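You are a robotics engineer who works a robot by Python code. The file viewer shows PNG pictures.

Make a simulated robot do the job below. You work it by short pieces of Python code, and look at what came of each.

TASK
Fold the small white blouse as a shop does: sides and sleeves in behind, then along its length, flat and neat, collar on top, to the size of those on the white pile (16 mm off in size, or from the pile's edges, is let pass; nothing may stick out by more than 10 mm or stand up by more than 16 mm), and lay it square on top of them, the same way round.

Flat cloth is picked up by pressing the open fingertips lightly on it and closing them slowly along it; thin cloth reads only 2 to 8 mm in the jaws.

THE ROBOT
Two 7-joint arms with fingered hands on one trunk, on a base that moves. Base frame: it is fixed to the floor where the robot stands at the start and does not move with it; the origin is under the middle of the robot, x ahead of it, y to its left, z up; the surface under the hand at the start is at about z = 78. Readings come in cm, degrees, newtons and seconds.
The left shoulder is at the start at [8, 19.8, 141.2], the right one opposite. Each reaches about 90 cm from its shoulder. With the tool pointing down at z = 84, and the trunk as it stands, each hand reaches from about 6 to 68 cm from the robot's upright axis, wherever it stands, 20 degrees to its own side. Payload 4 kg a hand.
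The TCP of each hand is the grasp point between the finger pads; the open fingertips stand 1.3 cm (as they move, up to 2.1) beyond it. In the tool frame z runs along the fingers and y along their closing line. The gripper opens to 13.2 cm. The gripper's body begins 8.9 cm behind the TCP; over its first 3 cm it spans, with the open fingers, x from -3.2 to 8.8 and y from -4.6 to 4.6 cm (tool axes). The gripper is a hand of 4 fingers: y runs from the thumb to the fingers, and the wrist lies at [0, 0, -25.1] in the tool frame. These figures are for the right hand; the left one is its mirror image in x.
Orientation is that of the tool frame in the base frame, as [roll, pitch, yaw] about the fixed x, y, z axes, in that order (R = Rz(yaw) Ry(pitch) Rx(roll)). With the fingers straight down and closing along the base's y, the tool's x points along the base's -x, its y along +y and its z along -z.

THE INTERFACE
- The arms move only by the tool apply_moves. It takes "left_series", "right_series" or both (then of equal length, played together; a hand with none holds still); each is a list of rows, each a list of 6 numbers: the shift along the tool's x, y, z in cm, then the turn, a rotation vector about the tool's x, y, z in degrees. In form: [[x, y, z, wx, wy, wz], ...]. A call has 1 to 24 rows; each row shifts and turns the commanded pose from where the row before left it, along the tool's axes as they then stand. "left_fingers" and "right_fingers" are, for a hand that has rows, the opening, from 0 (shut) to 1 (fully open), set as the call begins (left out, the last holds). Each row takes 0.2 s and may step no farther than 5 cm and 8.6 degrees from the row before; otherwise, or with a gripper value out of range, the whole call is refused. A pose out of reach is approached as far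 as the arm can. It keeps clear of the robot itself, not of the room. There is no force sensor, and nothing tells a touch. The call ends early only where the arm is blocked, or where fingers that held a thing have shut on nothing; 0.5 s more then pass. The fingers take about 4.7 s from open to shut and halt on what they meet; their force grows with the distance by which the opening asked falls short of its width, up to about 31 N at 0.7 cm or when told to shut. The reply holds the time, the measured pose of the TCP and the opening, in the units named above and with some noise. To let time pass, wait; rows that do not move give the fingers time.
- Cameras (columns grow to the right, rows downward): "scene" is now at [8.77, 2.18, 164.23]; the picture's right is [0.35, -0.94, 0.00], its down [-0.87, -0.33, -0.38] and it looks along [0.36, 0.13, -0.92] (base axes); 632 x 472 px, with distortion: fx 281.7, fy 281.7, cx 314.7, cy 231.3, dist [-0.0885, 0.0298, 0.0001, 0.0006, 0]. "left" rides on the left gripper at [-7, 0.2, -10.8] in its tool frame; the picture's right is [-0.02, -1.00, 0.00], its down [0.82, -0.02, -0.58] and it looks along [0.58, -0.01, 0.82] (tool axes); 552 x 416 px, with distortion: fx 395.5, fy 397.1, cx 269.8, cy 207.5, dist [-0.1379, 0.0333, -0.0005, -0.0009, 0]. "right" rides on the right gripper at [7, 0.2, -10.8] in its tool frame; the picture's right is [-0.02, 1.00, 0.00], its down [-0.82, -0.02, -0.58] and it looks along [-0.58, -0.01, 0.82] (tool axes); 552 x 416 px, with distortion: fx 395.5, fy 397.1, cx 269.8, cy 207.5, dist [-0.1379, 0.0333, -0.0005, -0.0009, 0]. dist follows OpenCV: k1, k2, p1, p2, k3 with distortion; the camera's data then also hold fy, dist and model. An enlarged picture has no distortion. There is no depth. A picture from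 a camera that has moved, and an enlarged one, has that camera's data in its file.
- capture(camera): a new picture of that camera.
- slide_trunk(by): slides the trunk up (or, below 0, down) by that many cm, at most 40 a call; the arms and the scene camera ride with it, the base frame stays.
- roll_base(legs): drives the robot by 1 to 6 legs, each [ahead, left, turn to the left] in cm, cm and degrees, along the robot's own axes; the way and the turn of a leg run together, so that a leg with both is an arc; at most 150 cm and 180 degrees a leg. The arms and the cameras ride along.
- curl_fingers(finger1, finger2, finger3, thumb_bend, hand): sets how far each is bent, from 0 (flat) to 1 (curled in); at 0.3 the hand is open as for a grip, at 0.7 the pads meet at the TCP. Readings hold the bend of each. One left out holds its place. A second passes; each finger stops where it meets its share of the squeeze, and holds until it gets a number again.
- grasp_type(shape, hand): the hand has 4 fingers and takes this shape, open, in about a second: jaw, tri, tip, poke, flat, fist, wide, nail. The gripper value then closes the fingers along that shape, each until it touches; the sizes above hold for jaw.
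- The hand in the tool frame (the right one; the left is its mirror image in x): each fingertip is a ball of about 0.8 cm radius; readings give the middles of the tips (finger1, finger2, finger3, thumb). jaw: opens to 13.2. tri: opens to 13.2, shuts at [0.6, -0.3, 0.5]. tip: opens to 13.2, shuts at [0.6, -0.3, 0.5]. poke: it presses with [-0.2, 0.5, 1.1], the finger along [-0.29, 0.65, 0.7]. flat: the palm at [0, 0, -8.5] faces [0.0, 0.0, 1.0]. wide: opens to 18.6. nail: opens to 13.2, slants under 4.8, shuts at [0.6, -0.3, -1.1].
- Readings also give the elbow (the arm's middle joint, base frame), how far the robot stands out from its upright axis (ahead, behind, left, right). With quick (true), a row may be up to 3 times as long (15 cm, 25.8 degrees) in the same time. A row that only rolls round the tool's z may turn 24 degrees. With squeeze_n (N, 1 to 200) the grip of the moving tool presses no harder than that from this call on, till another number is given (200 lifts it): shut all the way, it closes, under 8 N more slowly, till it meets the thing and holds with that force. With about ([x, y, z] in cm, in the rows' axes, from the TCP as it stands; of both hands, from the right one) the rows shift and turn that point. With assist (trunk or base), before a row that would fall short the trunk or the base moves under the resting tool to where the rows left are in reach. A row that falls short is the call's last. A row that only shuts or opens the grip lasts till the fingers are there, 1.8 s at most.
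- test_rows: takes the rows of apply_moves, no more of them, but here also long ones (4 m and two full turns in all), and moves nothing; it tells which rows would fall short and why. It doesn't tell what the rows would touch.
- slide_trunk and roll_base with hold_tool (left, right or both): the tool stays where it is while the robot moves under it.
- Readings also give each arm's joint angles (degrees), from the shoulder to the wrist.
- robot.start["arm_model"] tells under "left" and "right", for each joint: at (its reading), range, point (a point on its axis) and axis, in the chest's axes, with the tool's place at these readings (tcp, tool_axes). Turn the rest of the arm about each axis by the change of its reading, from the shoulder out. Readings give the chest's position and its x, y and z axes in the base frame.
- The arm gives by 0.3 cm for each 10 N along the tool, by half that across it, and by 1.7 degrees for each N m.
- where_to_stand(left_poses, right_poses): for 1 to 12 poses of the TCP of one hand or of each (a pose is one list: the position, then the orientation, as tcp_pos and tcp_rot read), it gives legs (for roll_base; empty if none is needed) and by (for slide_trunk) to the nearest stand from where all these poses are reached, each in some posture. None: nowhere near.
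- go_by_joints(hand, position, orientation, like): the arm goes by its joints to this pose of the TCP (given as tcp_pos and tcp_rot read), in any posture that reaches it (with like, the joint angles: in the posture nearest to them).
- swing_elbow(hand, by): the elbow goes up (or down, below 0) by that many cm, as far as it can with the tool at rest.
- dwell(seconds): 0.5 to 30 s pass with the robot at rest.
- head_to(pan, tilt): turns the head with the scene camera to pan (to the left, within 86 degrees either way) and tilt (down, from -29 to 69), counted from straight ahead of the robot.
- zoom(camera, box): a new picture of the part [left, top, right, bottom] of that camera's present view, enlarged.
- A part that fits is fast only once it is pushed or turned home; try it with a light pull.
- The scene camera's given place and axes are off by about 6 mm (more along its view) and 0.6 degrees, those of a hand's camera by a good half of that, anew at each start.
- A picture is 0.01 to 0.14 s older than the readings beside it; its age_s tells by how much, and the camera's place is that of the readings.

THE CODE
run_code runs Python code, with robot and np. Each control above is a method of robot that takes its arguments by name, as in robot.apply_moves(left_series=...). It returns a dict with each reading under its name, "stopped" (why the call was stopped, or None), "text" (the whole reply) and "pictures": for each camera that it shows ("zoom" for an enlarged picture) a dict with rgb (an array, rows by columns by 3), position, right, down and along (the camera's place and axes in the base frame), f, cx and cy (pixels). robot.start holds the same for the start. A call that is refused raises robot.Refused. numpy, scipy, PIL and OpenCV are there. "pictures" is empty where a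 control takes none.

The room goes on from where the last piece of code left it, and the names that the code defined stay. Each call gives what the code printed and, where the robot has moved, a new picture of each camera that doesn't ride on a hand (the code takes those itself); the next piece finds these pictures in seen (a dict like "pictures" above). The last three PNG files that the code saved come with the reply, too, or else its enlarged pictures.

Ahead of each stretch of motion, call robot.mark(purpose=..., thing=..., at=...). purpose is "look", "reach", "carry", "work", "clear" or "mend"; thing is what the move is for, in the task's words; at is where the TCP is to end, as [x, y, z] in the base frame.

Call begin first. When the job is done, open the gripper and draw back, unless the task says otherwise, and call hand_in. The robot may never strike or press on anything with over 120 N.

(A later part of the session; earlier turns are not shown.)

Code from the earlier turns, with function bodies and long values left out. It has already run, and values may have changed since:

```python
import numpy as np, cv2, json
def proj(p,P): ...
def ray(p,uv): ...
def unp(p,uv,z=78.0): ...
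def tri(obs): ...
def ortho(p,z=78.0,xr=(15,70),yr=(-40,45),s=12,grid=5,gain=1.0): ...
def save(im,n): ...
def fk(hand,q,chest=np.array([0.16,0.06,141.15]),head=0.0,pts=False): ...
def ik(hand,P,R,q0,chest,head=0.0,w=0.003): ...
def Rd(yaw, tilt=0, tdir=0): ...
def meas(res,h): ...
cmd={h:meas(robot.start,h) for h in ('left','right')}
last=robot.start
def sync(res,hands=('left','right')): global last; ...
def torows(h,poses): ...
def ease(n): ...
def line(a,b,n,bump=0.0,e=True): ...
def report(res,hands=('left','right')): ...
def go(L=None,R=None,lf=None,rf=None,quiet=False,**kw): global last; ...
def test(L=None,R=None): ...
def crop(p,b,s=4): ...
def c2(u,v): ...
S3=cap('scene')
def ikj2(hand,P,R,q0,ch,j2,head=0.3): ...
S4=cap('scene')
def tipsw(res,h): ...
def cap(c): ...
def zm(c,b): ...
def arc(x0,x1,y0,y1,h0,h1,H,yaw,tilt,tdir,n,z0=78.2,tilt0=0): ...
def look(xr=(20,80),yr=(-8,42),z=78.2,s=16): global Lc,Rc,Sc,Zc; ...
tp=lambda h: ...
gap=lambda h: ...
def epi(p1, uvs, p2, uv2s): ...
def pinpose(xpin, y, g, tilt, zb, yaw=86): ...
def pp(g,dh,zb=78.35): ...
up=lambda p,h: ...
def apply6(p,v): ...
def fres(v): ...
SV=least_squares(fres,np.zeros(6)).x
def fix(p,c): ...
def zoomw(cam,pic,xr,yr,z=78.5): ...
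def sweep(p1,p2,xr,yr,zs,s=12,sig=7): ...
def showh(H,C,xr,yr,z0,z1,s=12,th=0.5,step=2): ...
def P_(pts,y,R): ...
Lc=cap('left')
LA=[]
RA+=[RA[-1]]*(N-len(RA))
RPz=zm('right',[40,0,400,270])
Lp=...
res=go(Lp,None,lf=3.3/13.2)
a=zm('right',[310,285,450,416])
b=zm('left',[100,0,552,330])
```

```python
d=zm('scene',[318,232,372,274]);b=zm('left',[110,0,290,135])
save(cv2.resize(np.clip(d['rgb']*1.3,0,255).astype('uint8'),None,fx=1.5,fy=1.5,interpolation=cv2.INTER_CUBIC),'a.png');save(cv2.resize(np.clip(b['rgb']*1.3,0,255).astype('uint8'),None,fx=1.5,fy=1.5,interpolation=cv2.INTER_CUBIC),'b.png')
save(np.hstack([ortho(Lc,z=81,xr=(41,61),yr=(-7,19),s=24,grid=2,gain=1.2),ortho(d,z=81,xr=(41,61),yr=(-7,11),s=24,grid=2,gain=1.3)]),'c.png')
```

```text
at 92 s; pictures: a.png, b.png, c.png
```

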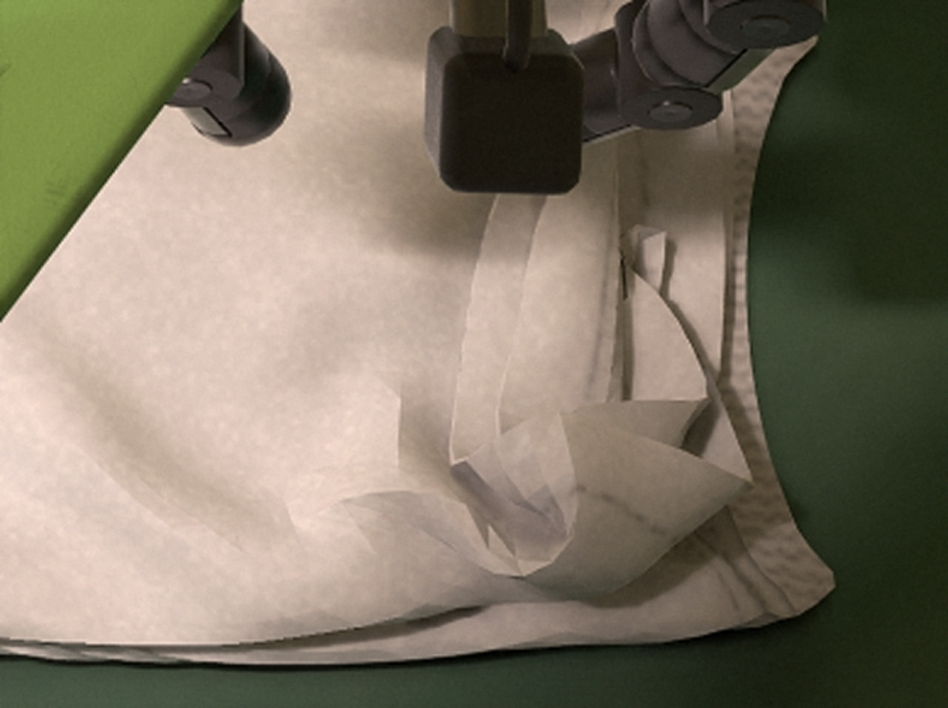

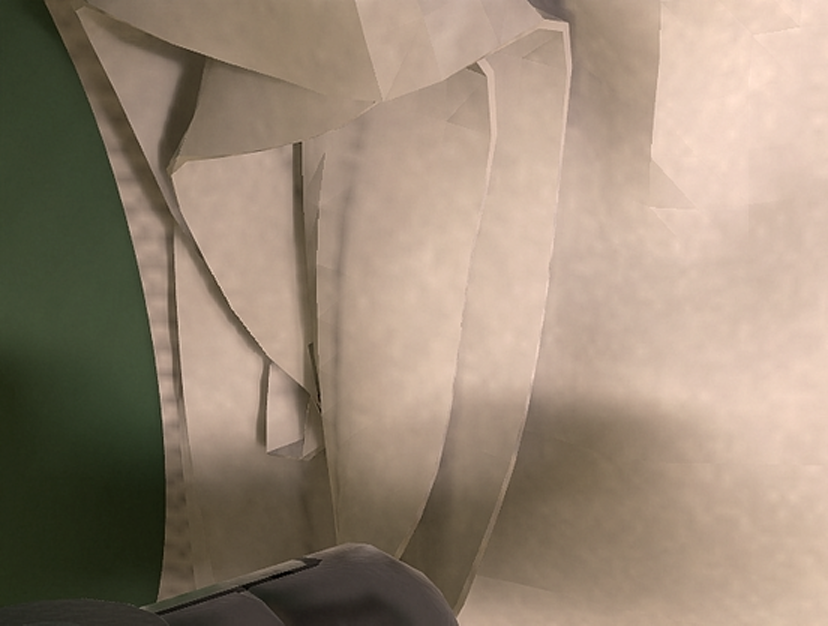

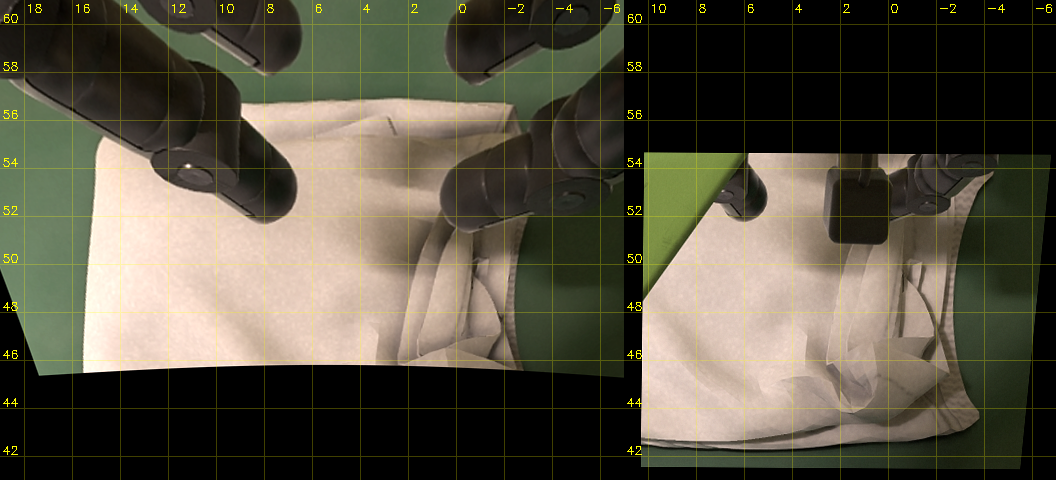

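```python
k=lambda u,v:np.array([u,v])/1.5
for nm,p,q_ in [('lip corner',(452,463),(570,22)),('flap corner',(750,483),(78,8)),('flap2',(706,400),(170,168)),('seam',(560,413),(383,100)),('crease',(399,397),(650,207)),('small',(662,232),(267,455))]:
    print(nm,tri([(d,k(*p)),(b,k(*q_))]))
a=zm('right',[310,285,450,416])
print(epi(b,[k(560,200),k(520,440),k(470,600)],a,[(190,168),(225,172),(300,232),(330,255),(378,258)]))
b2=zm('left',[200,0,520,215]);d2=zm('scene',[298,232,372,274])
H,C=sweep(d2,b2,(43,58),(-5,17),np.arange(78.5,83.5,0.1)); save(showh(H,C,0,0,78,83,th=0.4),'a.png')
```

```text
lip corner (array([45.83,  2.52, 81.  ]), [array([1.1, 0.1]), array([2.2, 0.3])])
flap corner (array([45.71, -2.66, 80.32]), [array([ 0.8, -0.7]), array([ 1.6, -1.1])])
flap2 (array([47.27, -2.04, 80.23]), [array([ 0.9, -0.9]), array([ 1.7, -1.3])])
seam (array([46.35,  0.75, 82.06]), [array([ 1.7, -0.5]), array([ 3.3, -0.8])])
crease (array([48.26,  3.07, 77.84]), [array([-0.5, -0.2]), array([-0.5, -0.2])])
small (array([50.45, -1.5 , 80.29]), [array([ 1., -2.]), array([ 1.6, -2.9])])
[(np.float64(74.9), array([47.7,  2.2, 80. ])), (np.float64(10.8), array([50. ,  1.7, 81.3])), (np.float64(0.3), array([51.7,  1. , 81.8]))]
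at 92 s; pictures: a.png
```

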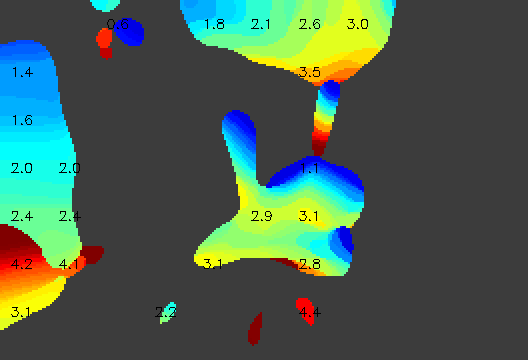

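```python
robot.mark(purpose='work',thing='turn the hem of the white blouse flat',at=[48.9,2.8,80.7])
def pq(g,dh,zb=79.45,ypin=8.2,x=48.9):
    R=Rd(-2,np.degrees(np.arcsin(dh/(g+1.6))),-92); s_=np.sign(R[1,1])
    return (np.array([x,ypin,zb+0.8])-R@np.array([0,s_*(g/2+0.8),0.5]),R)
p0=pq(2.0,0.7); print(p0[0],[(p0[0]+p0[1]@np.array([0,s_*1.8,0.5])).round(2) for s_ in (1,-1)])
Lp=line(cmd['left'],up(p0,2.5),5,e=False)+[up(p0,1.2),up(p0,0.4),p0]
res=go(Lp,None,lf=2.0/13.2)
ims=[cap('left')['rgb']]
for g,dh in ((3.7,0.8),(5.4,1.1),(7.1,1.3)):
    res=go([pq(g,dh)],None,lf=g/13.2); ims.append(cap('left')['rgb'])
save(np.clip(np.vstack([np.hstack(ims[:2]),np.hstack(ims[2:])])*1.3,0,255).astype('uint8'),'a.png')
save(np.clip(zm('scene',[308,225,378,277])['rgb']*1.3,0,255).astype('uint8'),'b.png')
```

```text
[48.84  6.53 81.09] [array([48.78,  4.67, 80.95]), array([48.9 ,  8.2 , 80.25])]
left pos [48.83  6.48 81.24] d [-0.01 -0.05  0.15] drot [ 0.3 -0.  -0.1] w 2.0 tips [ 1.78  0.42  1.89  0.5  -1.69  0.53 -1.79  0.53] q [ -32.  -20.   58.   60.   47. -113.  -22.]
t 93.5 stopped None chest [8.7, 12.08, 131.81]
left pos [48.8   5.51 81.32] d [-0.01 -0.15  0.18] drot [-0.   0.1 -0.1] w 4.31 tips [ 2.63  0.46  2.97  0.55 -2.97  0.52 -2.96  0.51] q [ -35.  -18.   59.   58.   45. -114.  -19.]
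t 94.4 stopped None chest [8.75, 11.98, 131.81]
left pos [48.75  4.75 81.37] d [-0.03 -0.07  0.08] drot [ 0.2  0.2 -0. ] w 4.77 tips [ 3.06  0.65  3.07  0.53 -3.13  0.49 -3.26  0.5 ] q [ -36.  -17.   58.   57.   45. -114.  -18.]
t 95.5 stopped None chest [8.74, 12.01, 131.81]
left pos [48.71  3.9  81.52] d [-0.04 -0.08  0.13] drot [-0.1  0.1 -0.1] w 7.27 tips [ 4.32  0.55  4.29  0.59 -4.85  0.51 -4.28  0.57] q [ -37.  -16.   58.   56.   45. -114.  -17.]
t 96.7 stopped None chest [8.75, 12.01, 131.81]
at 97 s; pictures: scene, a.png, b.png
```

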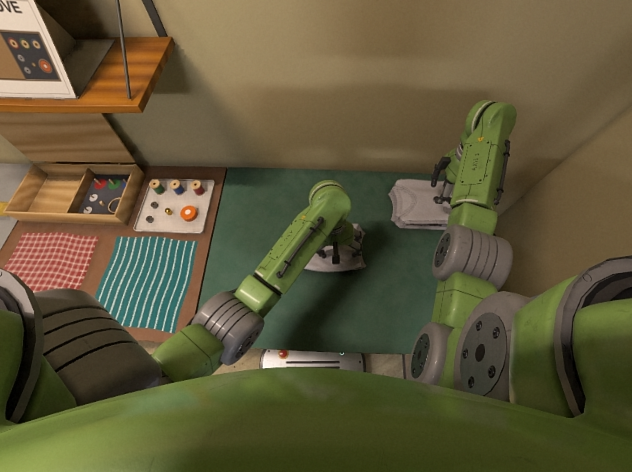

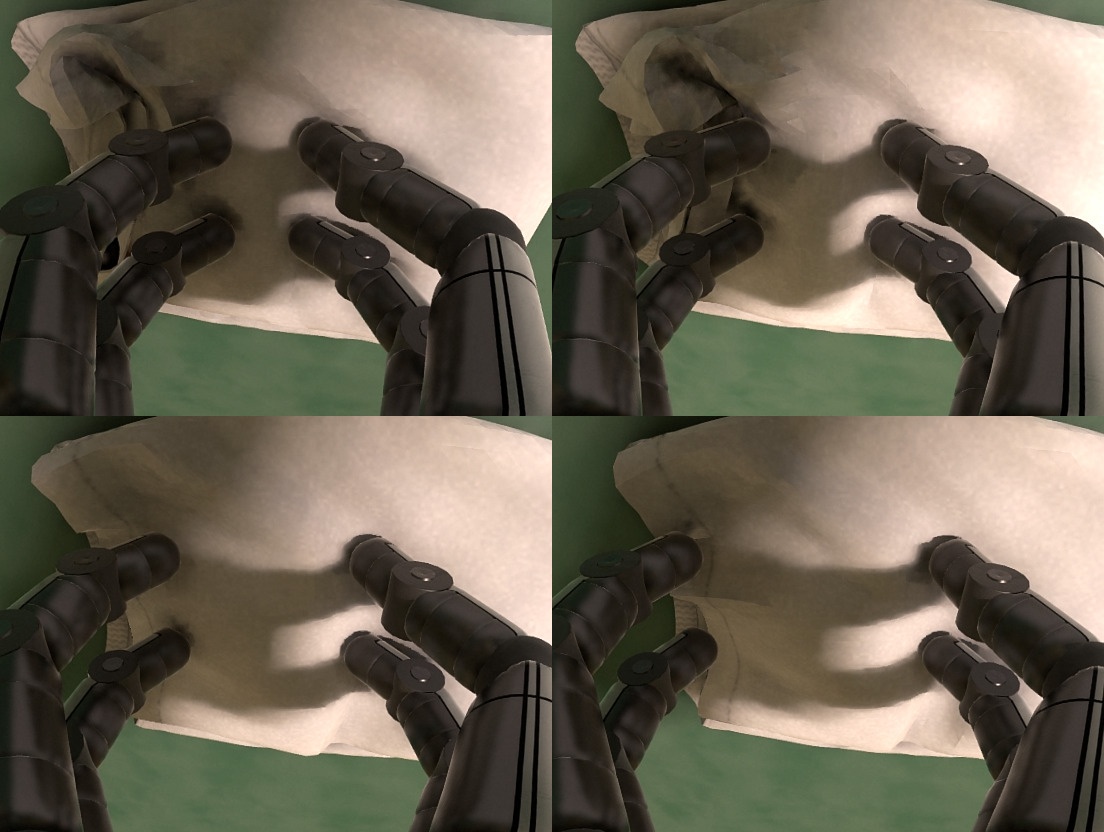

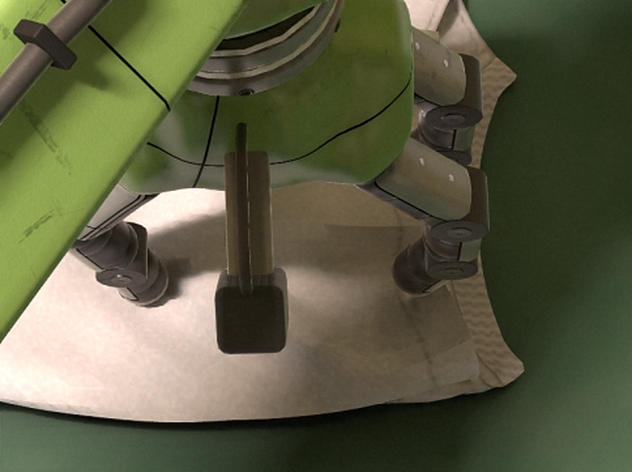

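```python
robot.mark(purpose='clear',thing='folded white blouse',at=[48,31,90])
pl=cmd['left']
Lp=[up(pl,1.0),up(pl,3.0)]+line(up(pl,3.0),([50,11,90],Rd(-2)),3,e=False)
res=go(Lp,None,quiet=True)
LK=cap('left')
res=go(line(cmd['left'],([48,31,90],Rd(0)),7),None)
look(xr=(35,80),yr=(-36,26),z=80,s=15)
PK=zm('scene',[292,212,378,278]);save(cv2.resize(np.clip(PK['rgb']*1.2,0,255).astype('uint8'),None,fx=1.5,fy=1.5,interpolation=cv2.INTER_CUBIC),'b.png')
save(np.hstack([ortho(LK,z=80.3,xr=(40,62),yr=(-7,21),s=20,grid=2),ortho(PK,z=80.3,xr=(40,62),yr=(-7,21),s=20,grid=2,gain=1.2)]),'a.png')
```

```text
left pos [47.94 30.97 90.09] d [-0.06 -0.03  0.09] drot [ 0.1 -0.1 -0.2] w 7.14 tips [ 4.32  0.55  4.29  0.59 -4.38  0.52 -4.39  0.6 ] q [  -2.  -43.   80.   74.   56. -142.  -33.]
t 100.6 stopped None chest [8.72, 12.1, 131.81]
at 101 s; pictures: scene, c.png, b.png, a.png
```

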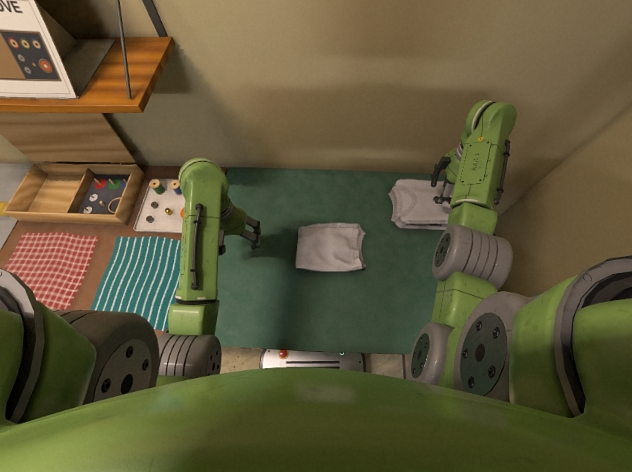

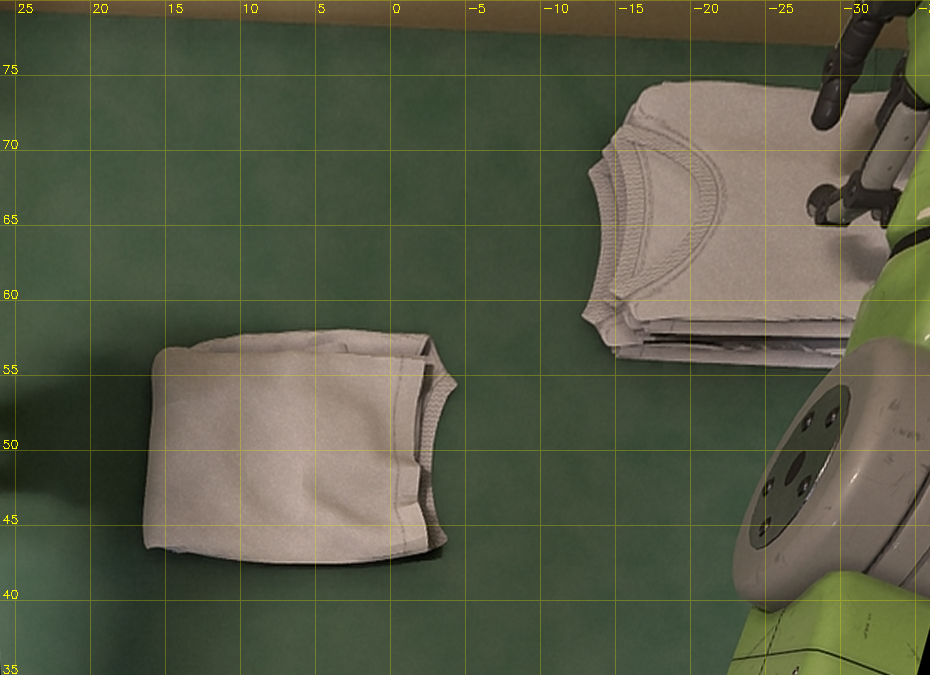

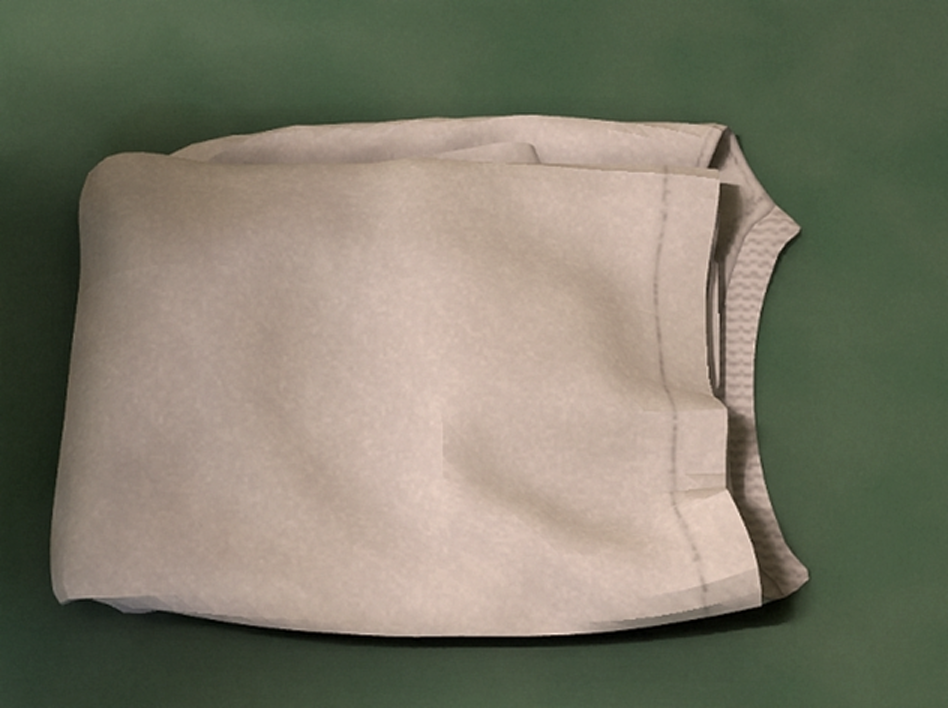

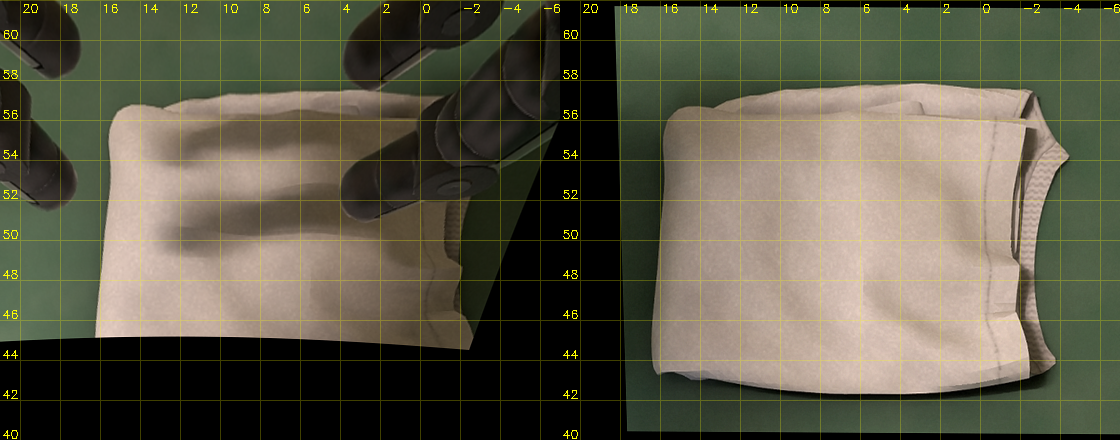

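```python
S3f,S4f=apply6(S3,SV),apply6(S4,SV)
for nm,p,q_ in [('shelf low corner',(139,112),(153,85)),('shelf top corner',(137,103),(151,76))]:
    print(nm,tri([(S3f,p),(S4f,q_)]))
print(unp(S3f,(174,39),122),unp(S3f,(174,39),120))
save(np.hstack([crop(S3,[110,20,190,130],5),crop(S4,[120,0,200,110],5)]),'a.png')
def gp(g,dh,yin=12.3,zin=79.4,x=50.2,yaw=178):
    R=Rd(yaw,np.degrees(np.arcsin(dh/(g+1.6))),yaw+90); s_=-np.sign(R[1,1])
    return (np.array([x,yin,zin+0.8])-R@np.array([0,s_*(g/2+0.8),0.5]),R)
g0=gp(3.5,1.35); print(g0[0],[(g0[0]+g0[1]@np.array([0,s_*2.55,0.5])).round(2) for s_ in (1,-1)])
ch=np.array(last['chest position']);q=np.array(last['right_joint angles'])
def run_ik(hand,q,poses,ch):
    for p,r_ in poses:
        q,e=ik(hand,np.array(p,float),r_,q,ch); print(np.round(p,1),q.round(),round(e,2))
    return q
q=run_ik('right',q,line(cmd['right'],g0,5)+[gp(1.0,1.25),([50.2,8,87],Rd(178,15,-90)),([50.2,2,89],Rd(178,3,-90))],ch)
q=run_ik('right',q,[([59,-3,99],Rd(179)),([64.4,-7,98.5],Rd(179)),([64.4,-16,96.5],Rd(179,5,90)),([64.2,-25,90],Rd(179,15,90)),([64,-32.5,85],Rd(179,28,90))],ch+np.array([9,-5,9]))
run_ik('left',np.array(last['left_joint angles']),line(cmd['left'],([56,39.5,84],Rd(0)),3),ch)
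```

```text
shelf low corner (array([ 57.69,  42.39, 122.76]), [array([2.2, 1.2]), array([-2. , -1.2])])
shelf top corner (array([ 58.4 ,  42.26, 124.13]), [array([2. , 1.1]), array([-1.8, -1.2])])
[ 82.48  42.65 122.  ] [ 86.2   44.41 120.  ]
[50.29 14.89 80.01] [array([50.37, 17.22, 78.85]), array([50.2, 12.3, 80.2])]
[ 60.3 -19.1  89.4] [ 14. -10.  75.  38. 134. 125. -42.] 0.0
[ 57.6 -10.1  86.9] [ -0. -21.  73.  52. 131. 125.  -9.] 0.0
[54.7  0.  84.1] [-18. -21.  65.  57. 125. 127.  30.] 0.0
[52.   9.  81.6] [-33. -11.  55.  54. 121. 130.  62.] 0.0
[50.3 14.9 80. ] [-41.  -1.  46.  49. 120. 132.  83.] 0.0
[50.2 13.7 80. ] [-44.   8.  43.  36. 108. 137.  82.] 0.0
[50.2  8.  87. ] [-33. -19.  68.  54. 109. 145.  64.] 0.0
[50.2  2.  89. ] [-18. -30.  73.  67. 121. 143.  53.] 0.0
[59 -3 99] [-16. -32.  74.  69. 123. 144.  50.] 0.0
[64.4 -7.  98.5] [ -8. -20.  70.  60. 125. 141.  45.] 0.0
[ 64.4 -16.   96.5] [  8. -20.  68.  59. 134. 136.  33.] 0.0
[ 64.2 -25.   90. ] [ 26.  -8.  54.  49. 149. 127.  22.] 0.0
[ 64.  -32.5  85. ] [ 39.  19.  31.  29. 161. 119.  10.] 0.0
[50.3 33.5 88.2] [   3.  -35.   73.   70.   53. -139.  -40.] 0.0
[53.7 37.  85.8] [   8.  -24.   65.   64.   49. -134.  -49.] 0.0
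[56.  39.5 84. ] [  11.  -16.   59.   60.   46. -129.  -55.] 0.0
at 101 s; pictures: a.png
```

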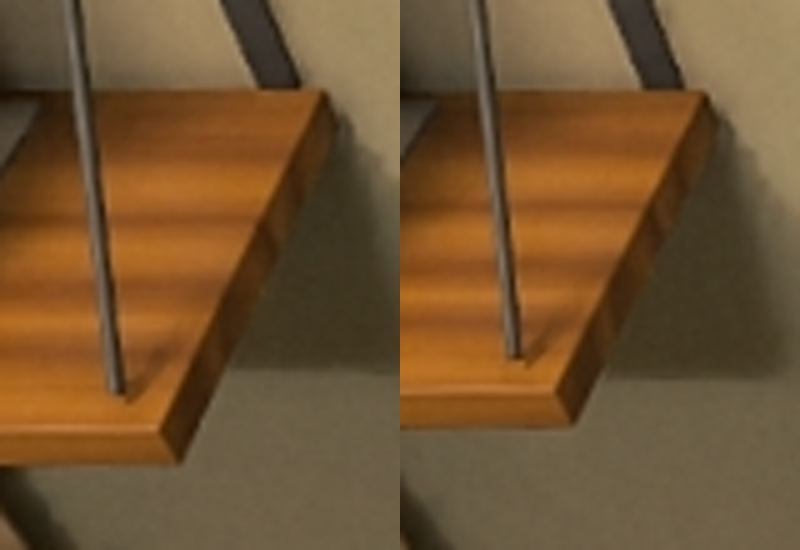

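```python
robot.mark(purpose='reach',thing='fold of the white blouse',at=[50.3,14.9,80])
Rp=line(cmd['right'],up(g0,4),17,bump=1.5)
Lp=line(cmd['left'],([55.5,39.5,84],Rd(0)),10); Lp+=[Lp[-1]]*7
test(Lp,Rp)
res=go(Lp,Rp,rf=3.5/13.2,lf=3.3/13.2)
if res['stopped']: sync(res)
look(xr=(35,70),yr=(-10,45),z=80,s=15)
save(ortho(Rc,z=80,xr=(42,62),yr=(0,24),s=30,grid=2,gain=1.3),'b.png');print(tipsw(res,'right'))
```

```text
every row is in reach
left fingertips at the last pose, as now bent (base frame): [[53.6, 35.2, 83.5], [57.2, 35.2, 83.5], [57.2, 43.9, 83.6], [53.5, 43.9, 83.5]]
right fingertips at the last pose, as now bent (base frame): [[48.5, 17.1, 82.9], [52.1, 17.0, 82.9], [51.9, 12.2, 84.2], [48.3, 12.4, 84.2]]
left pos [55.43 39.5  84.11] d [-0.07  0.    0.11] drot [ 0.1 -0.1 -0.2] w 3.32 tips [ 2.34  0.58  2.42  0.57 -2.4   0.48 -2.5   0.48] q [  11.  -18.   60.   61.   46. -129.  -55.]
right pos [50.19 14.87 84.02] d [-0.1  -0.02  0.01] drot [ 0.1 -0.1  0.1] w 3.56 tips [ 2.51  0.53  2.55  0.48 -2.51  0.44 -2.61  0.55] q [-41.  -4.  52.  52. 113. 141.  75.]
t 105.0 stopped None chest [8.72, 12.3, 132.04]
[[48.52 17.21 82.85]
 [52.07 17.14 82.89]
 [51.86 12.28 84.26]
 [48.32 12.27 84.17]]
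at 105 s; pictures: scene, a.png, c.png, b.png
```

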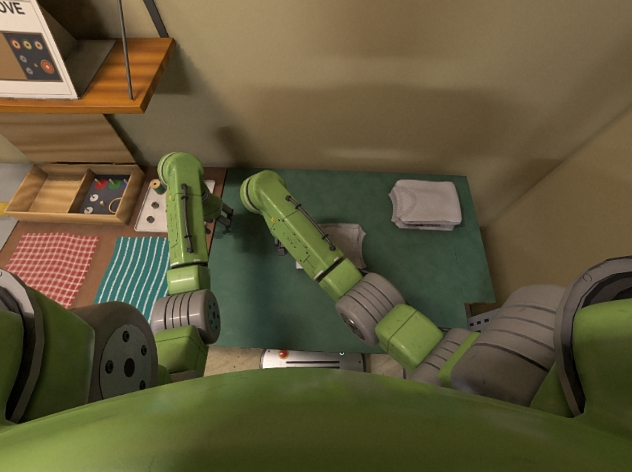

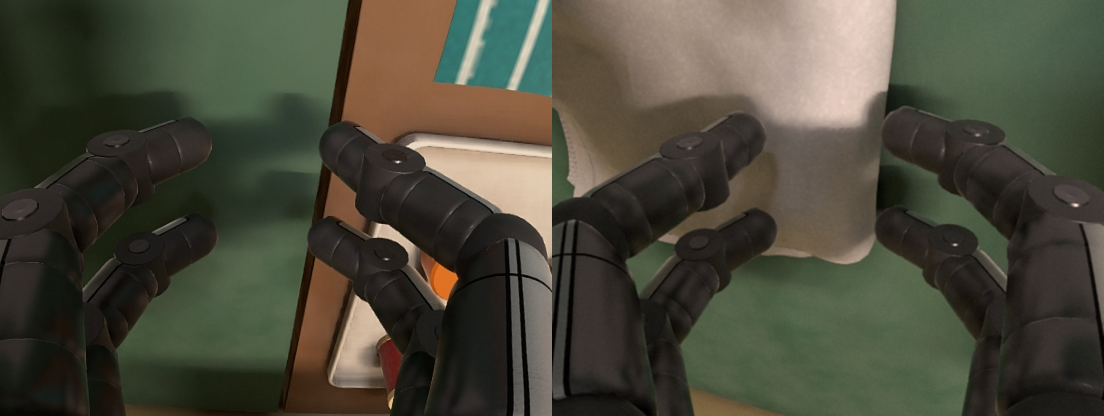

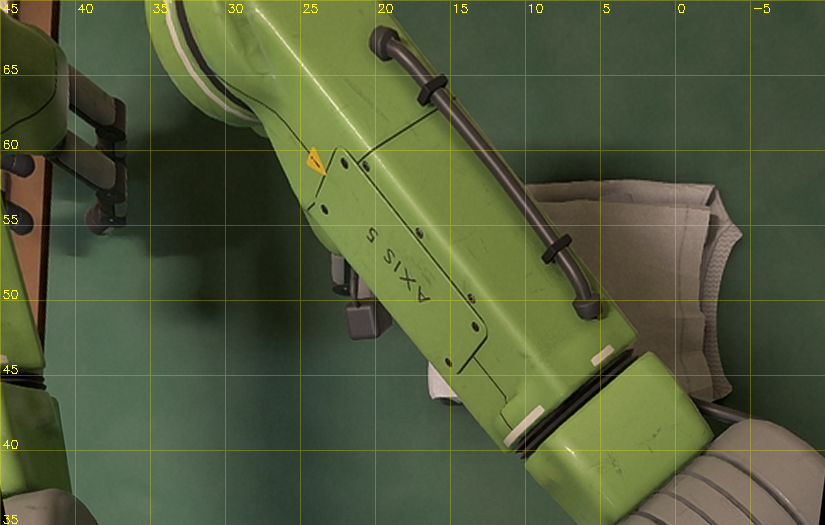

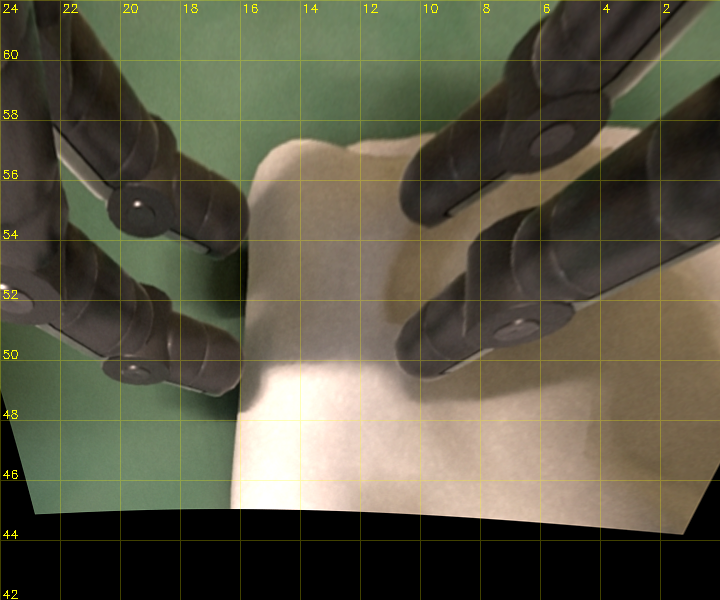

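```python
res=go([up(g0,2.3),up(g0,1.0),up(g0,0.3),g0],None) if False else go(None,[up(g0,2.3),up(g0,1.0),up(g0,0.3),g0])
ims=[cap('right')['rgb']]; print(tipsw(res,'right'))
for g,dh in ((2.4,1.35),(1.4,1.35)):
    p=gp(g,dh); res=go(None,line(cmd['right'],p,2,e=False),rf=g/13.2); ims.append(cap('right')['rgb']); print(tipsw(res,'right'))
p=gp(0.9,1.25); res=go(None,line(cmd['right'],p,2,e=False)+[p]*3,rf=0); ims.append(cap('right')['rgb']); print(tipsw(res,'right'),gap('right'))
save(np.clip(np.vstack([np.hstack(ims[:2]),np.hstack(ims[2:])])*1.3,0,255).astype('uint8'),'a.png')
save(np.clip(zm('scene',[285,212,378,282])['rgb']*1.2,0,255).astype('uint8'),'b.png')
```

```text
right pos [50.24 14.84 80.09] d [-0.05 -0.05  0.08] drot [ 0.  -0.1  0.1] w 3.58 tips [ 2.51  0.53  2.55  0.48 -2.61  0.54 -2.61  0.55] q [-41.  -0.  43.  53. 119. 133.  81.]
t 106.3 stopped None chest [8.7, 12.29, 132.04]
[[48.57 17.18 78.91]
 [52.12 17.11 78.96]
 [52.02 12.12 80.26]
 [48.37 12.24 80.25]]
right pos [50.19 14.3  80.07] d [-0.08 -0.05  0.07] drot [ 0.  -0.1  0.1] w 2.01 tips [ 0.81  0.    0.77  0.05 -0.91  0.05 -1.07  0.21] q [-42.   2.  43.  49. 115. 135.  81.]
t 107.2 stopped None chest [8.72, 12.31, 132.04]
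[[48.39 15.12 79.79]
 [51.95 14.95 79.77]
 [51.91 13.37 80.33]
 [48.38 13.28 80.23]]
right pos [50.18 13.78 79.99] d [-0.07 -0.08  0.02] drot [-0.1  0.2  0.1] w 1.31 tips [ 1.53  0.51  1.53  0.48 -1.54  0.65 -1.51  0.57] q [-44.   6.  41.  42. 108. 138.  80.]
t 108.5 stopped None chest [8.74, 12.35, 132.03]
[[48.39 14.97 78.85]
 [51.97 14.87 78.86]
 [51.92 12.05 80.1 ]
 [48.31 12.24 80.17]]
right pos [50.17 13.63 80.1 ] d [-0.08 -0.    0.09] drot [-0.  -0.3  0.1] w 0.0 tips [ 0.9   0.52  0.75  0.66 -0.85  0.65 -0.81  0.6 ] q [-45.   8.  40.  39. 105. 139.  80.]
t 110.2 stopped None chest [8.72, 12.33, 132.04]
[[48.43 14.21 79.19]
 [51.97 13.89 79.16]
 [51.95 12.51 79.97]
 [48.3  12.69 79.98]] (np.float64(1.71), np.float64(1.6))
at 110 s; pictures: scene, a.png, b.png
```

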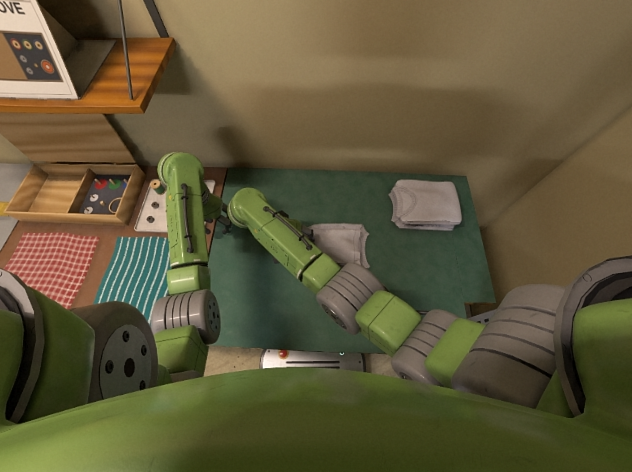

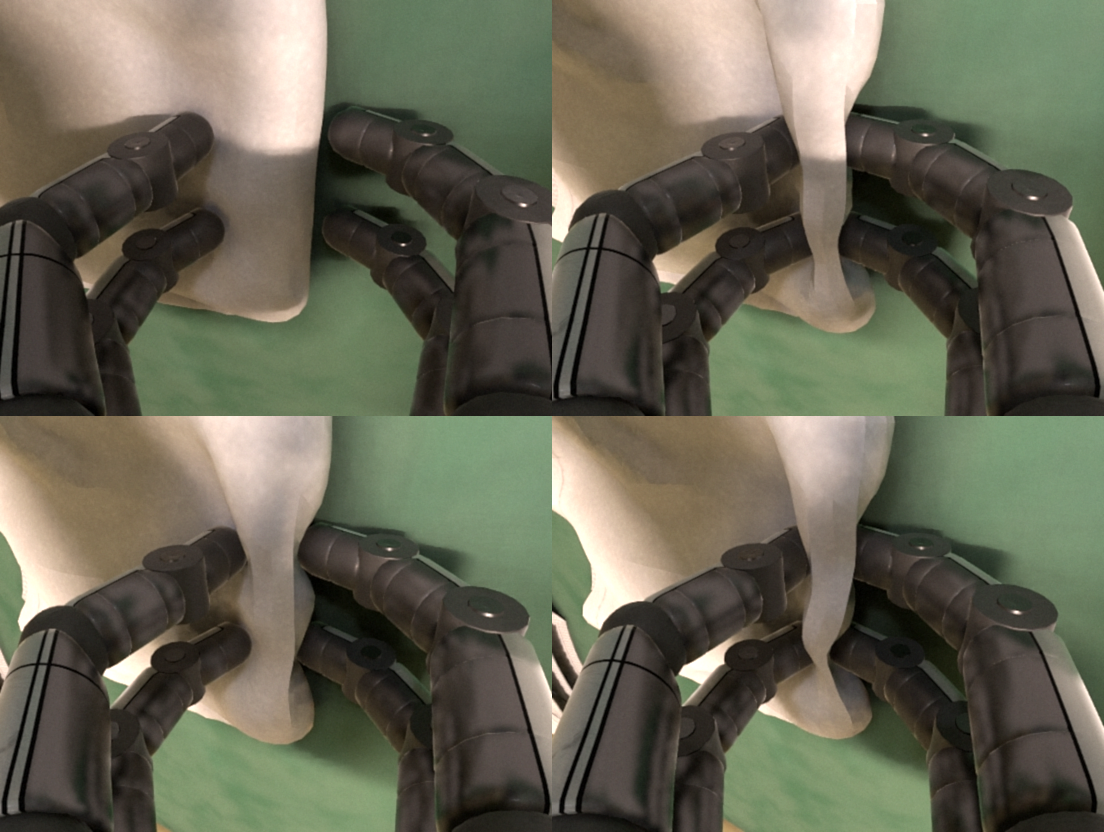

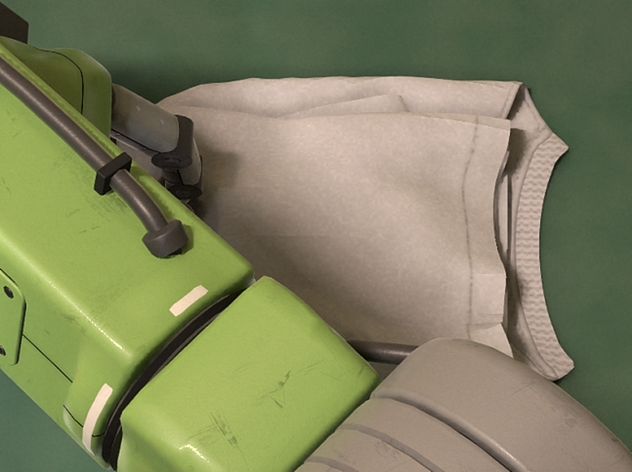

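```python
robot.mark(purpose='carry',thing='folded white blouse to the white pile',at=[64,-32.5,85])
Rp=line(cmd['right'],([50.6,5,89.5],Rd(178)),12)
Lp=[cmd['left']]*4+line(cmd['left'],([51,31,86],Rd(0)),8)
test(Lp,Rp)
res=go(Lp,Rp); print(gap('right'))
i1=cap('right')['rgb']
if not res['stopped'] and max(gap('right'))>1.25:
    res=robot.slide_trunk(by=9.5); sync(res); report(res)
Rc=cap('right');save(np.clip(np.hstack([i1,Rc['rgb']])*1.3,0,255).astype('uint8'),'a.png')
save(np.clip(zm('scene',[265,180,405,290])['rgb']*1.2,0,255).astype('uint8'),'b.png')
```

```text
every row is in reach
left fingertips at the last pose, as now bent (base frame): [[49.1, 28.6, 85.6], [52.7, 28.6, 85.6], [52.7, 33.4, 85.6], [49.0, 33.5, 85.6]]
right fingertips at the last pose, as now bent (base frame): [[48.7, 5.9, 89.0], [52.3, 5.6, 88.9], [52.2, 4.0, 88.9], [48.7, 4.2, 88.9]]
left pos [50.92 30.92 86.14] d [-0.08 -0.08  0.14] drot [ 0.1 -0.1 -0.2] w 3.32 tips [ 2.34  0.58  2.42  0.57 -2.4   0.48 -2.5   0.48] q [  -2.  -31.   67.   72.   51. -136.  -37.]
right pos [50.46  4.9  89.5 ] d [-0.14 -0.1   0.  ] drot [-0.1  0.2 -0.3] w 0.0 tips [ 0.9   0.52  0.75  0.66 -0.78  0.59 -0.73  0.56] q [-20. -27.  70.  68. 122. 145.  55.]
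t 113.3 stopped None chest [8.67, 12.21, 131.75]
(np.float64(1.63), np.float64(1.53))
left pos [50.96 30.95 95.59] d [0. 0. 0.] drot [0. 0. 0.] w 3.32 tips [ 2.34  0.58  2.42  0.57 -2.4   0.48 -2.5   0.48] q [  -2.  -31.   66.   72.   51. -136.  -37.]
right pos [50.47  4.88 98.98] d [0. 0. 0.] drot [0. 0. 0.] w 0.0 tips [ 0.9   0.52  0.75  0.66 -0.78  0.59 -0.73  0.56] q [-20. -28.  71.  67. 123. 144.  55.]
t 115.9 stopped None chest [8.7, 12.21, 141.27]
at 117 s; pictures: scene, a.png, b.png
```

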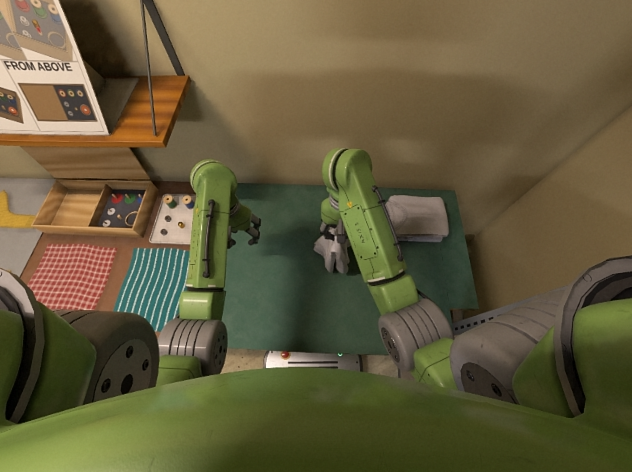

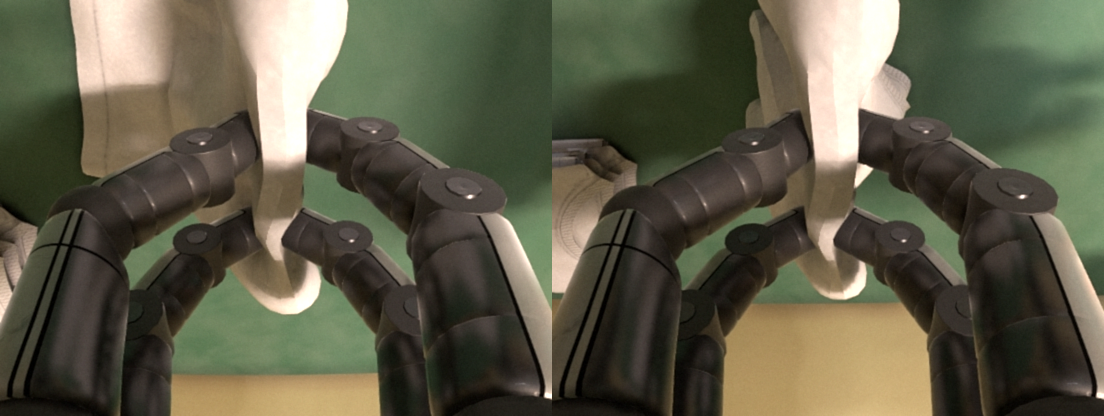

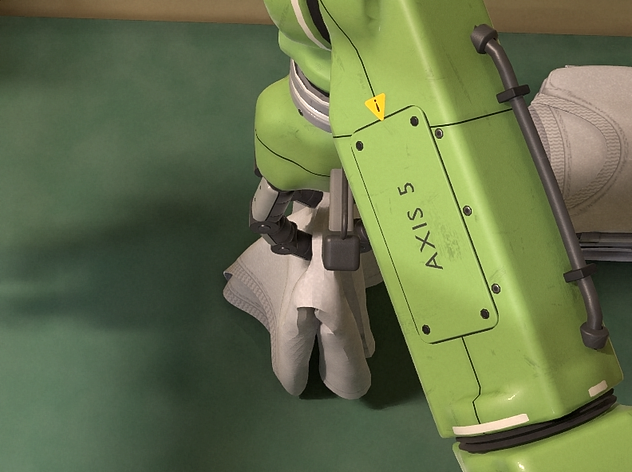

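```python
save(cv2.resize(np.clip(zm('scene',[300,222,372,285])['rgb']*1.3,0,255).astype('uint8'),None,fx=1.5,fy=1.5,interpolation=cv2.INTER_CUBIC),'b.png')
save(np.clip(zm('right',[170,0,390,200])['rgb']*1.1,0,255).astype('uint8'),'a.png')
Sc=cap('scene')
for nm,uv in [('collar',(314.5,246)),('near collar-half',(330,272.5)),('near hem-half',(343,273.5))]:
    print(nm,[unp(Sc,uv,z_).round(1) for z_ in (80,83,86)])
print(unp(Rc,(358,95),81),unp(Rc,(358,95),83))
```

```text
collar [array([54.3, 10.9, 80. ]), array([53., 11., 83.]), array([51.7, 11. , 86. ])]
near collar-half [array([45.1,  6.1, 80. ]), array([44.2,  6.3, 83. ]), array([43.2,  6.5, 86. ])]
near hem-half [array([44.8,  2. , 80. ]), array([43.8,  2.3, 83. ]), array([42.9,  2.6, 86. ])]
[53.99 10.99 81.  ] [53.27 10.58 83.  ]
at 121 s; pictures: b.png, a.png
```

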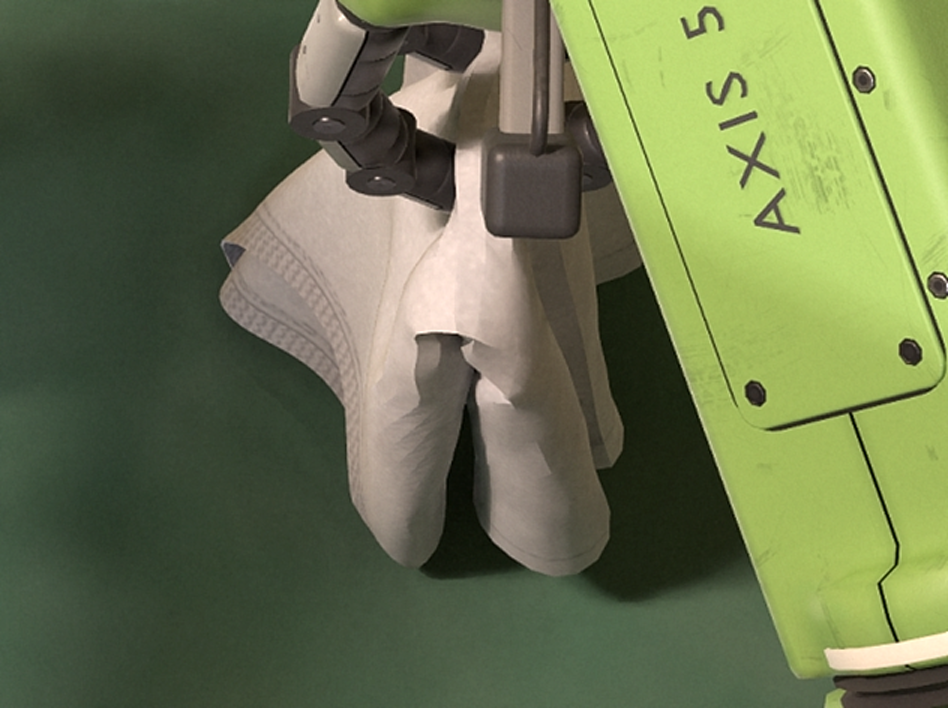

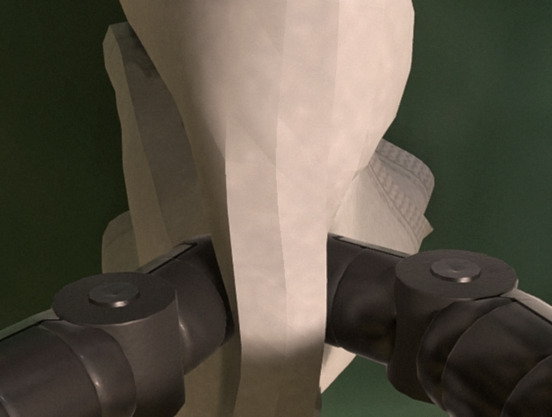

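```python
res=robot.roll_base(legs=[[10,-1,0]]); sync(res); report(res); print(res['robot x, y, heading'])
if not res['stopped']:
    pts=[(64.6,7,97.5,5),(64.7,5.5,96.6,10),(64.7,3.5,95.8,15),(64.7,1.3,94.9,20),(64.6,-1,93.8,24),(64.6,-3.3,92.4,27),(64.5,-5.5,90.9,30),(64.5,-7.5,89.4,32),(64.4,-9.2,88.3,33),(64.4,-10.3,87.7,34)]
    Rp=line(cmd['right'],([64.2,7,98.3],Rd(179)),4)+[(np.array(p[:3]),Rd(179,p[3],89)) for p in pts]
    test(None,Rp)
    ch=np.array(res['chest position']);run_ik('right',np.array(res['right_joint angles']),Rp[::3]+[([64,-32.5,85],Rd(179,30,89))],ch)
```

```text
left pos [61.21 29.93 95.53] d [0. 0. 0.] drot [0. 0. 0.] w 3.32 tips [ 2.34  0.58  2.42  0.57 -2.4   0.48 -2.5   0.48] q [  -2.  -31.   66.   72.   51. -136.  -37.]
right pos [60.76  3.83 98.93] d [0. 0. 0.] drot [0. 0. 0.] w 0.0 tips [ 0.9   0.52  0.75  0.66 -0.78  0.59 -0.73  0.56] q [-20. -28.  71.  67. 123. 144.  55.]
t 125.1 stopped None chest [19.07, 11.21, 141.28]
[18.91, 11.3, -0.1]
every row is in reach
right fingertips at the last pose, as now bent (base frame): [[62.4, -9.2, 87.9], [66.0, -9.4, 87.7], [66.0, -10.6, 86.9], [62.4, -10.5, 87.0]]
[61.4  4.5 98.8] [-21. -25.  70.  66. 123. 144.  56.] 0.0
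[64.2  7.  98.3] [-23. -16.  65.  61. 126. 141.  59.] 0.0
[64.7  3.5 95.8] [ -8. -19.  58.  68. 148. 131.  56.] 0.0
[64.6 -3.3 92.4] [  9. -18.  52.  65. 162. 128.  41.] 0.0
[64.4 -9.2 88.3] [ 21.  -1.  23.  73. 163. 133.  27.] 0.01
[ 64.  -32.5  85. ] [ 45.  33.   6.  38. 159. 123.   3.] 0.0
at 126 s; pictures: scene
```

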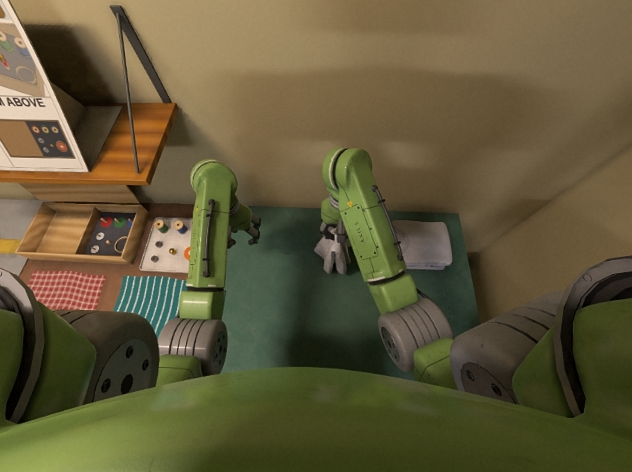

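```python
pts=[(64.6,7,97.5,4),(64.7,5.5,96.6,8),(64.7,3.5,95.8,12),(64.7,1.3,94.9,16),(64.6,-1,93.8,19),(64.6,-3.3,92.4,22),(64.5,-5.5,90.9,24),(64.5,-7.5,89.2,26),(64.4,-9.2,87.8,27),(64.4,-10.4,86.8,28)]
Rp=line(cmd['right'],([64.2,7,98.3],Rd(179)),4)+[(np.array(p[:3]),Rd(179,p[3],89)) for p in pts]
res=go(None,Rp); print(gap('right'))
if res['stopped']: sync(res)
look(xr=(48,80),yr=(-38,16),z=80,s=17)
save(cv2.resize(np.clip(zoomw('scene',Sc,(54,76),(-14,12),z=80)['rgb']*1.3,0,255).astype('uint8'),None,fx=1.5,fy=1.5,interpolation=cv2.INTER_CUBIC),'b.png')
```

```text
right pos [ 64.25 -10.33  86.89] d [-0.15  0.07  0.09] drot [-0.2 -0.1  0.1] w 0.0 tips [ 0.97  0.6   0.75  0.66 -0.81  0.57 -0.73  0.56] q [ 20. -10.  43.  58. 164. 123.  31.]
t 132.0 stopped None chest [18.77, 11.15, 141.29]
(np.float64(1.7), np.float64(1.56))
at 134 s; pictures: scene, a.png, c.png, b.png
```

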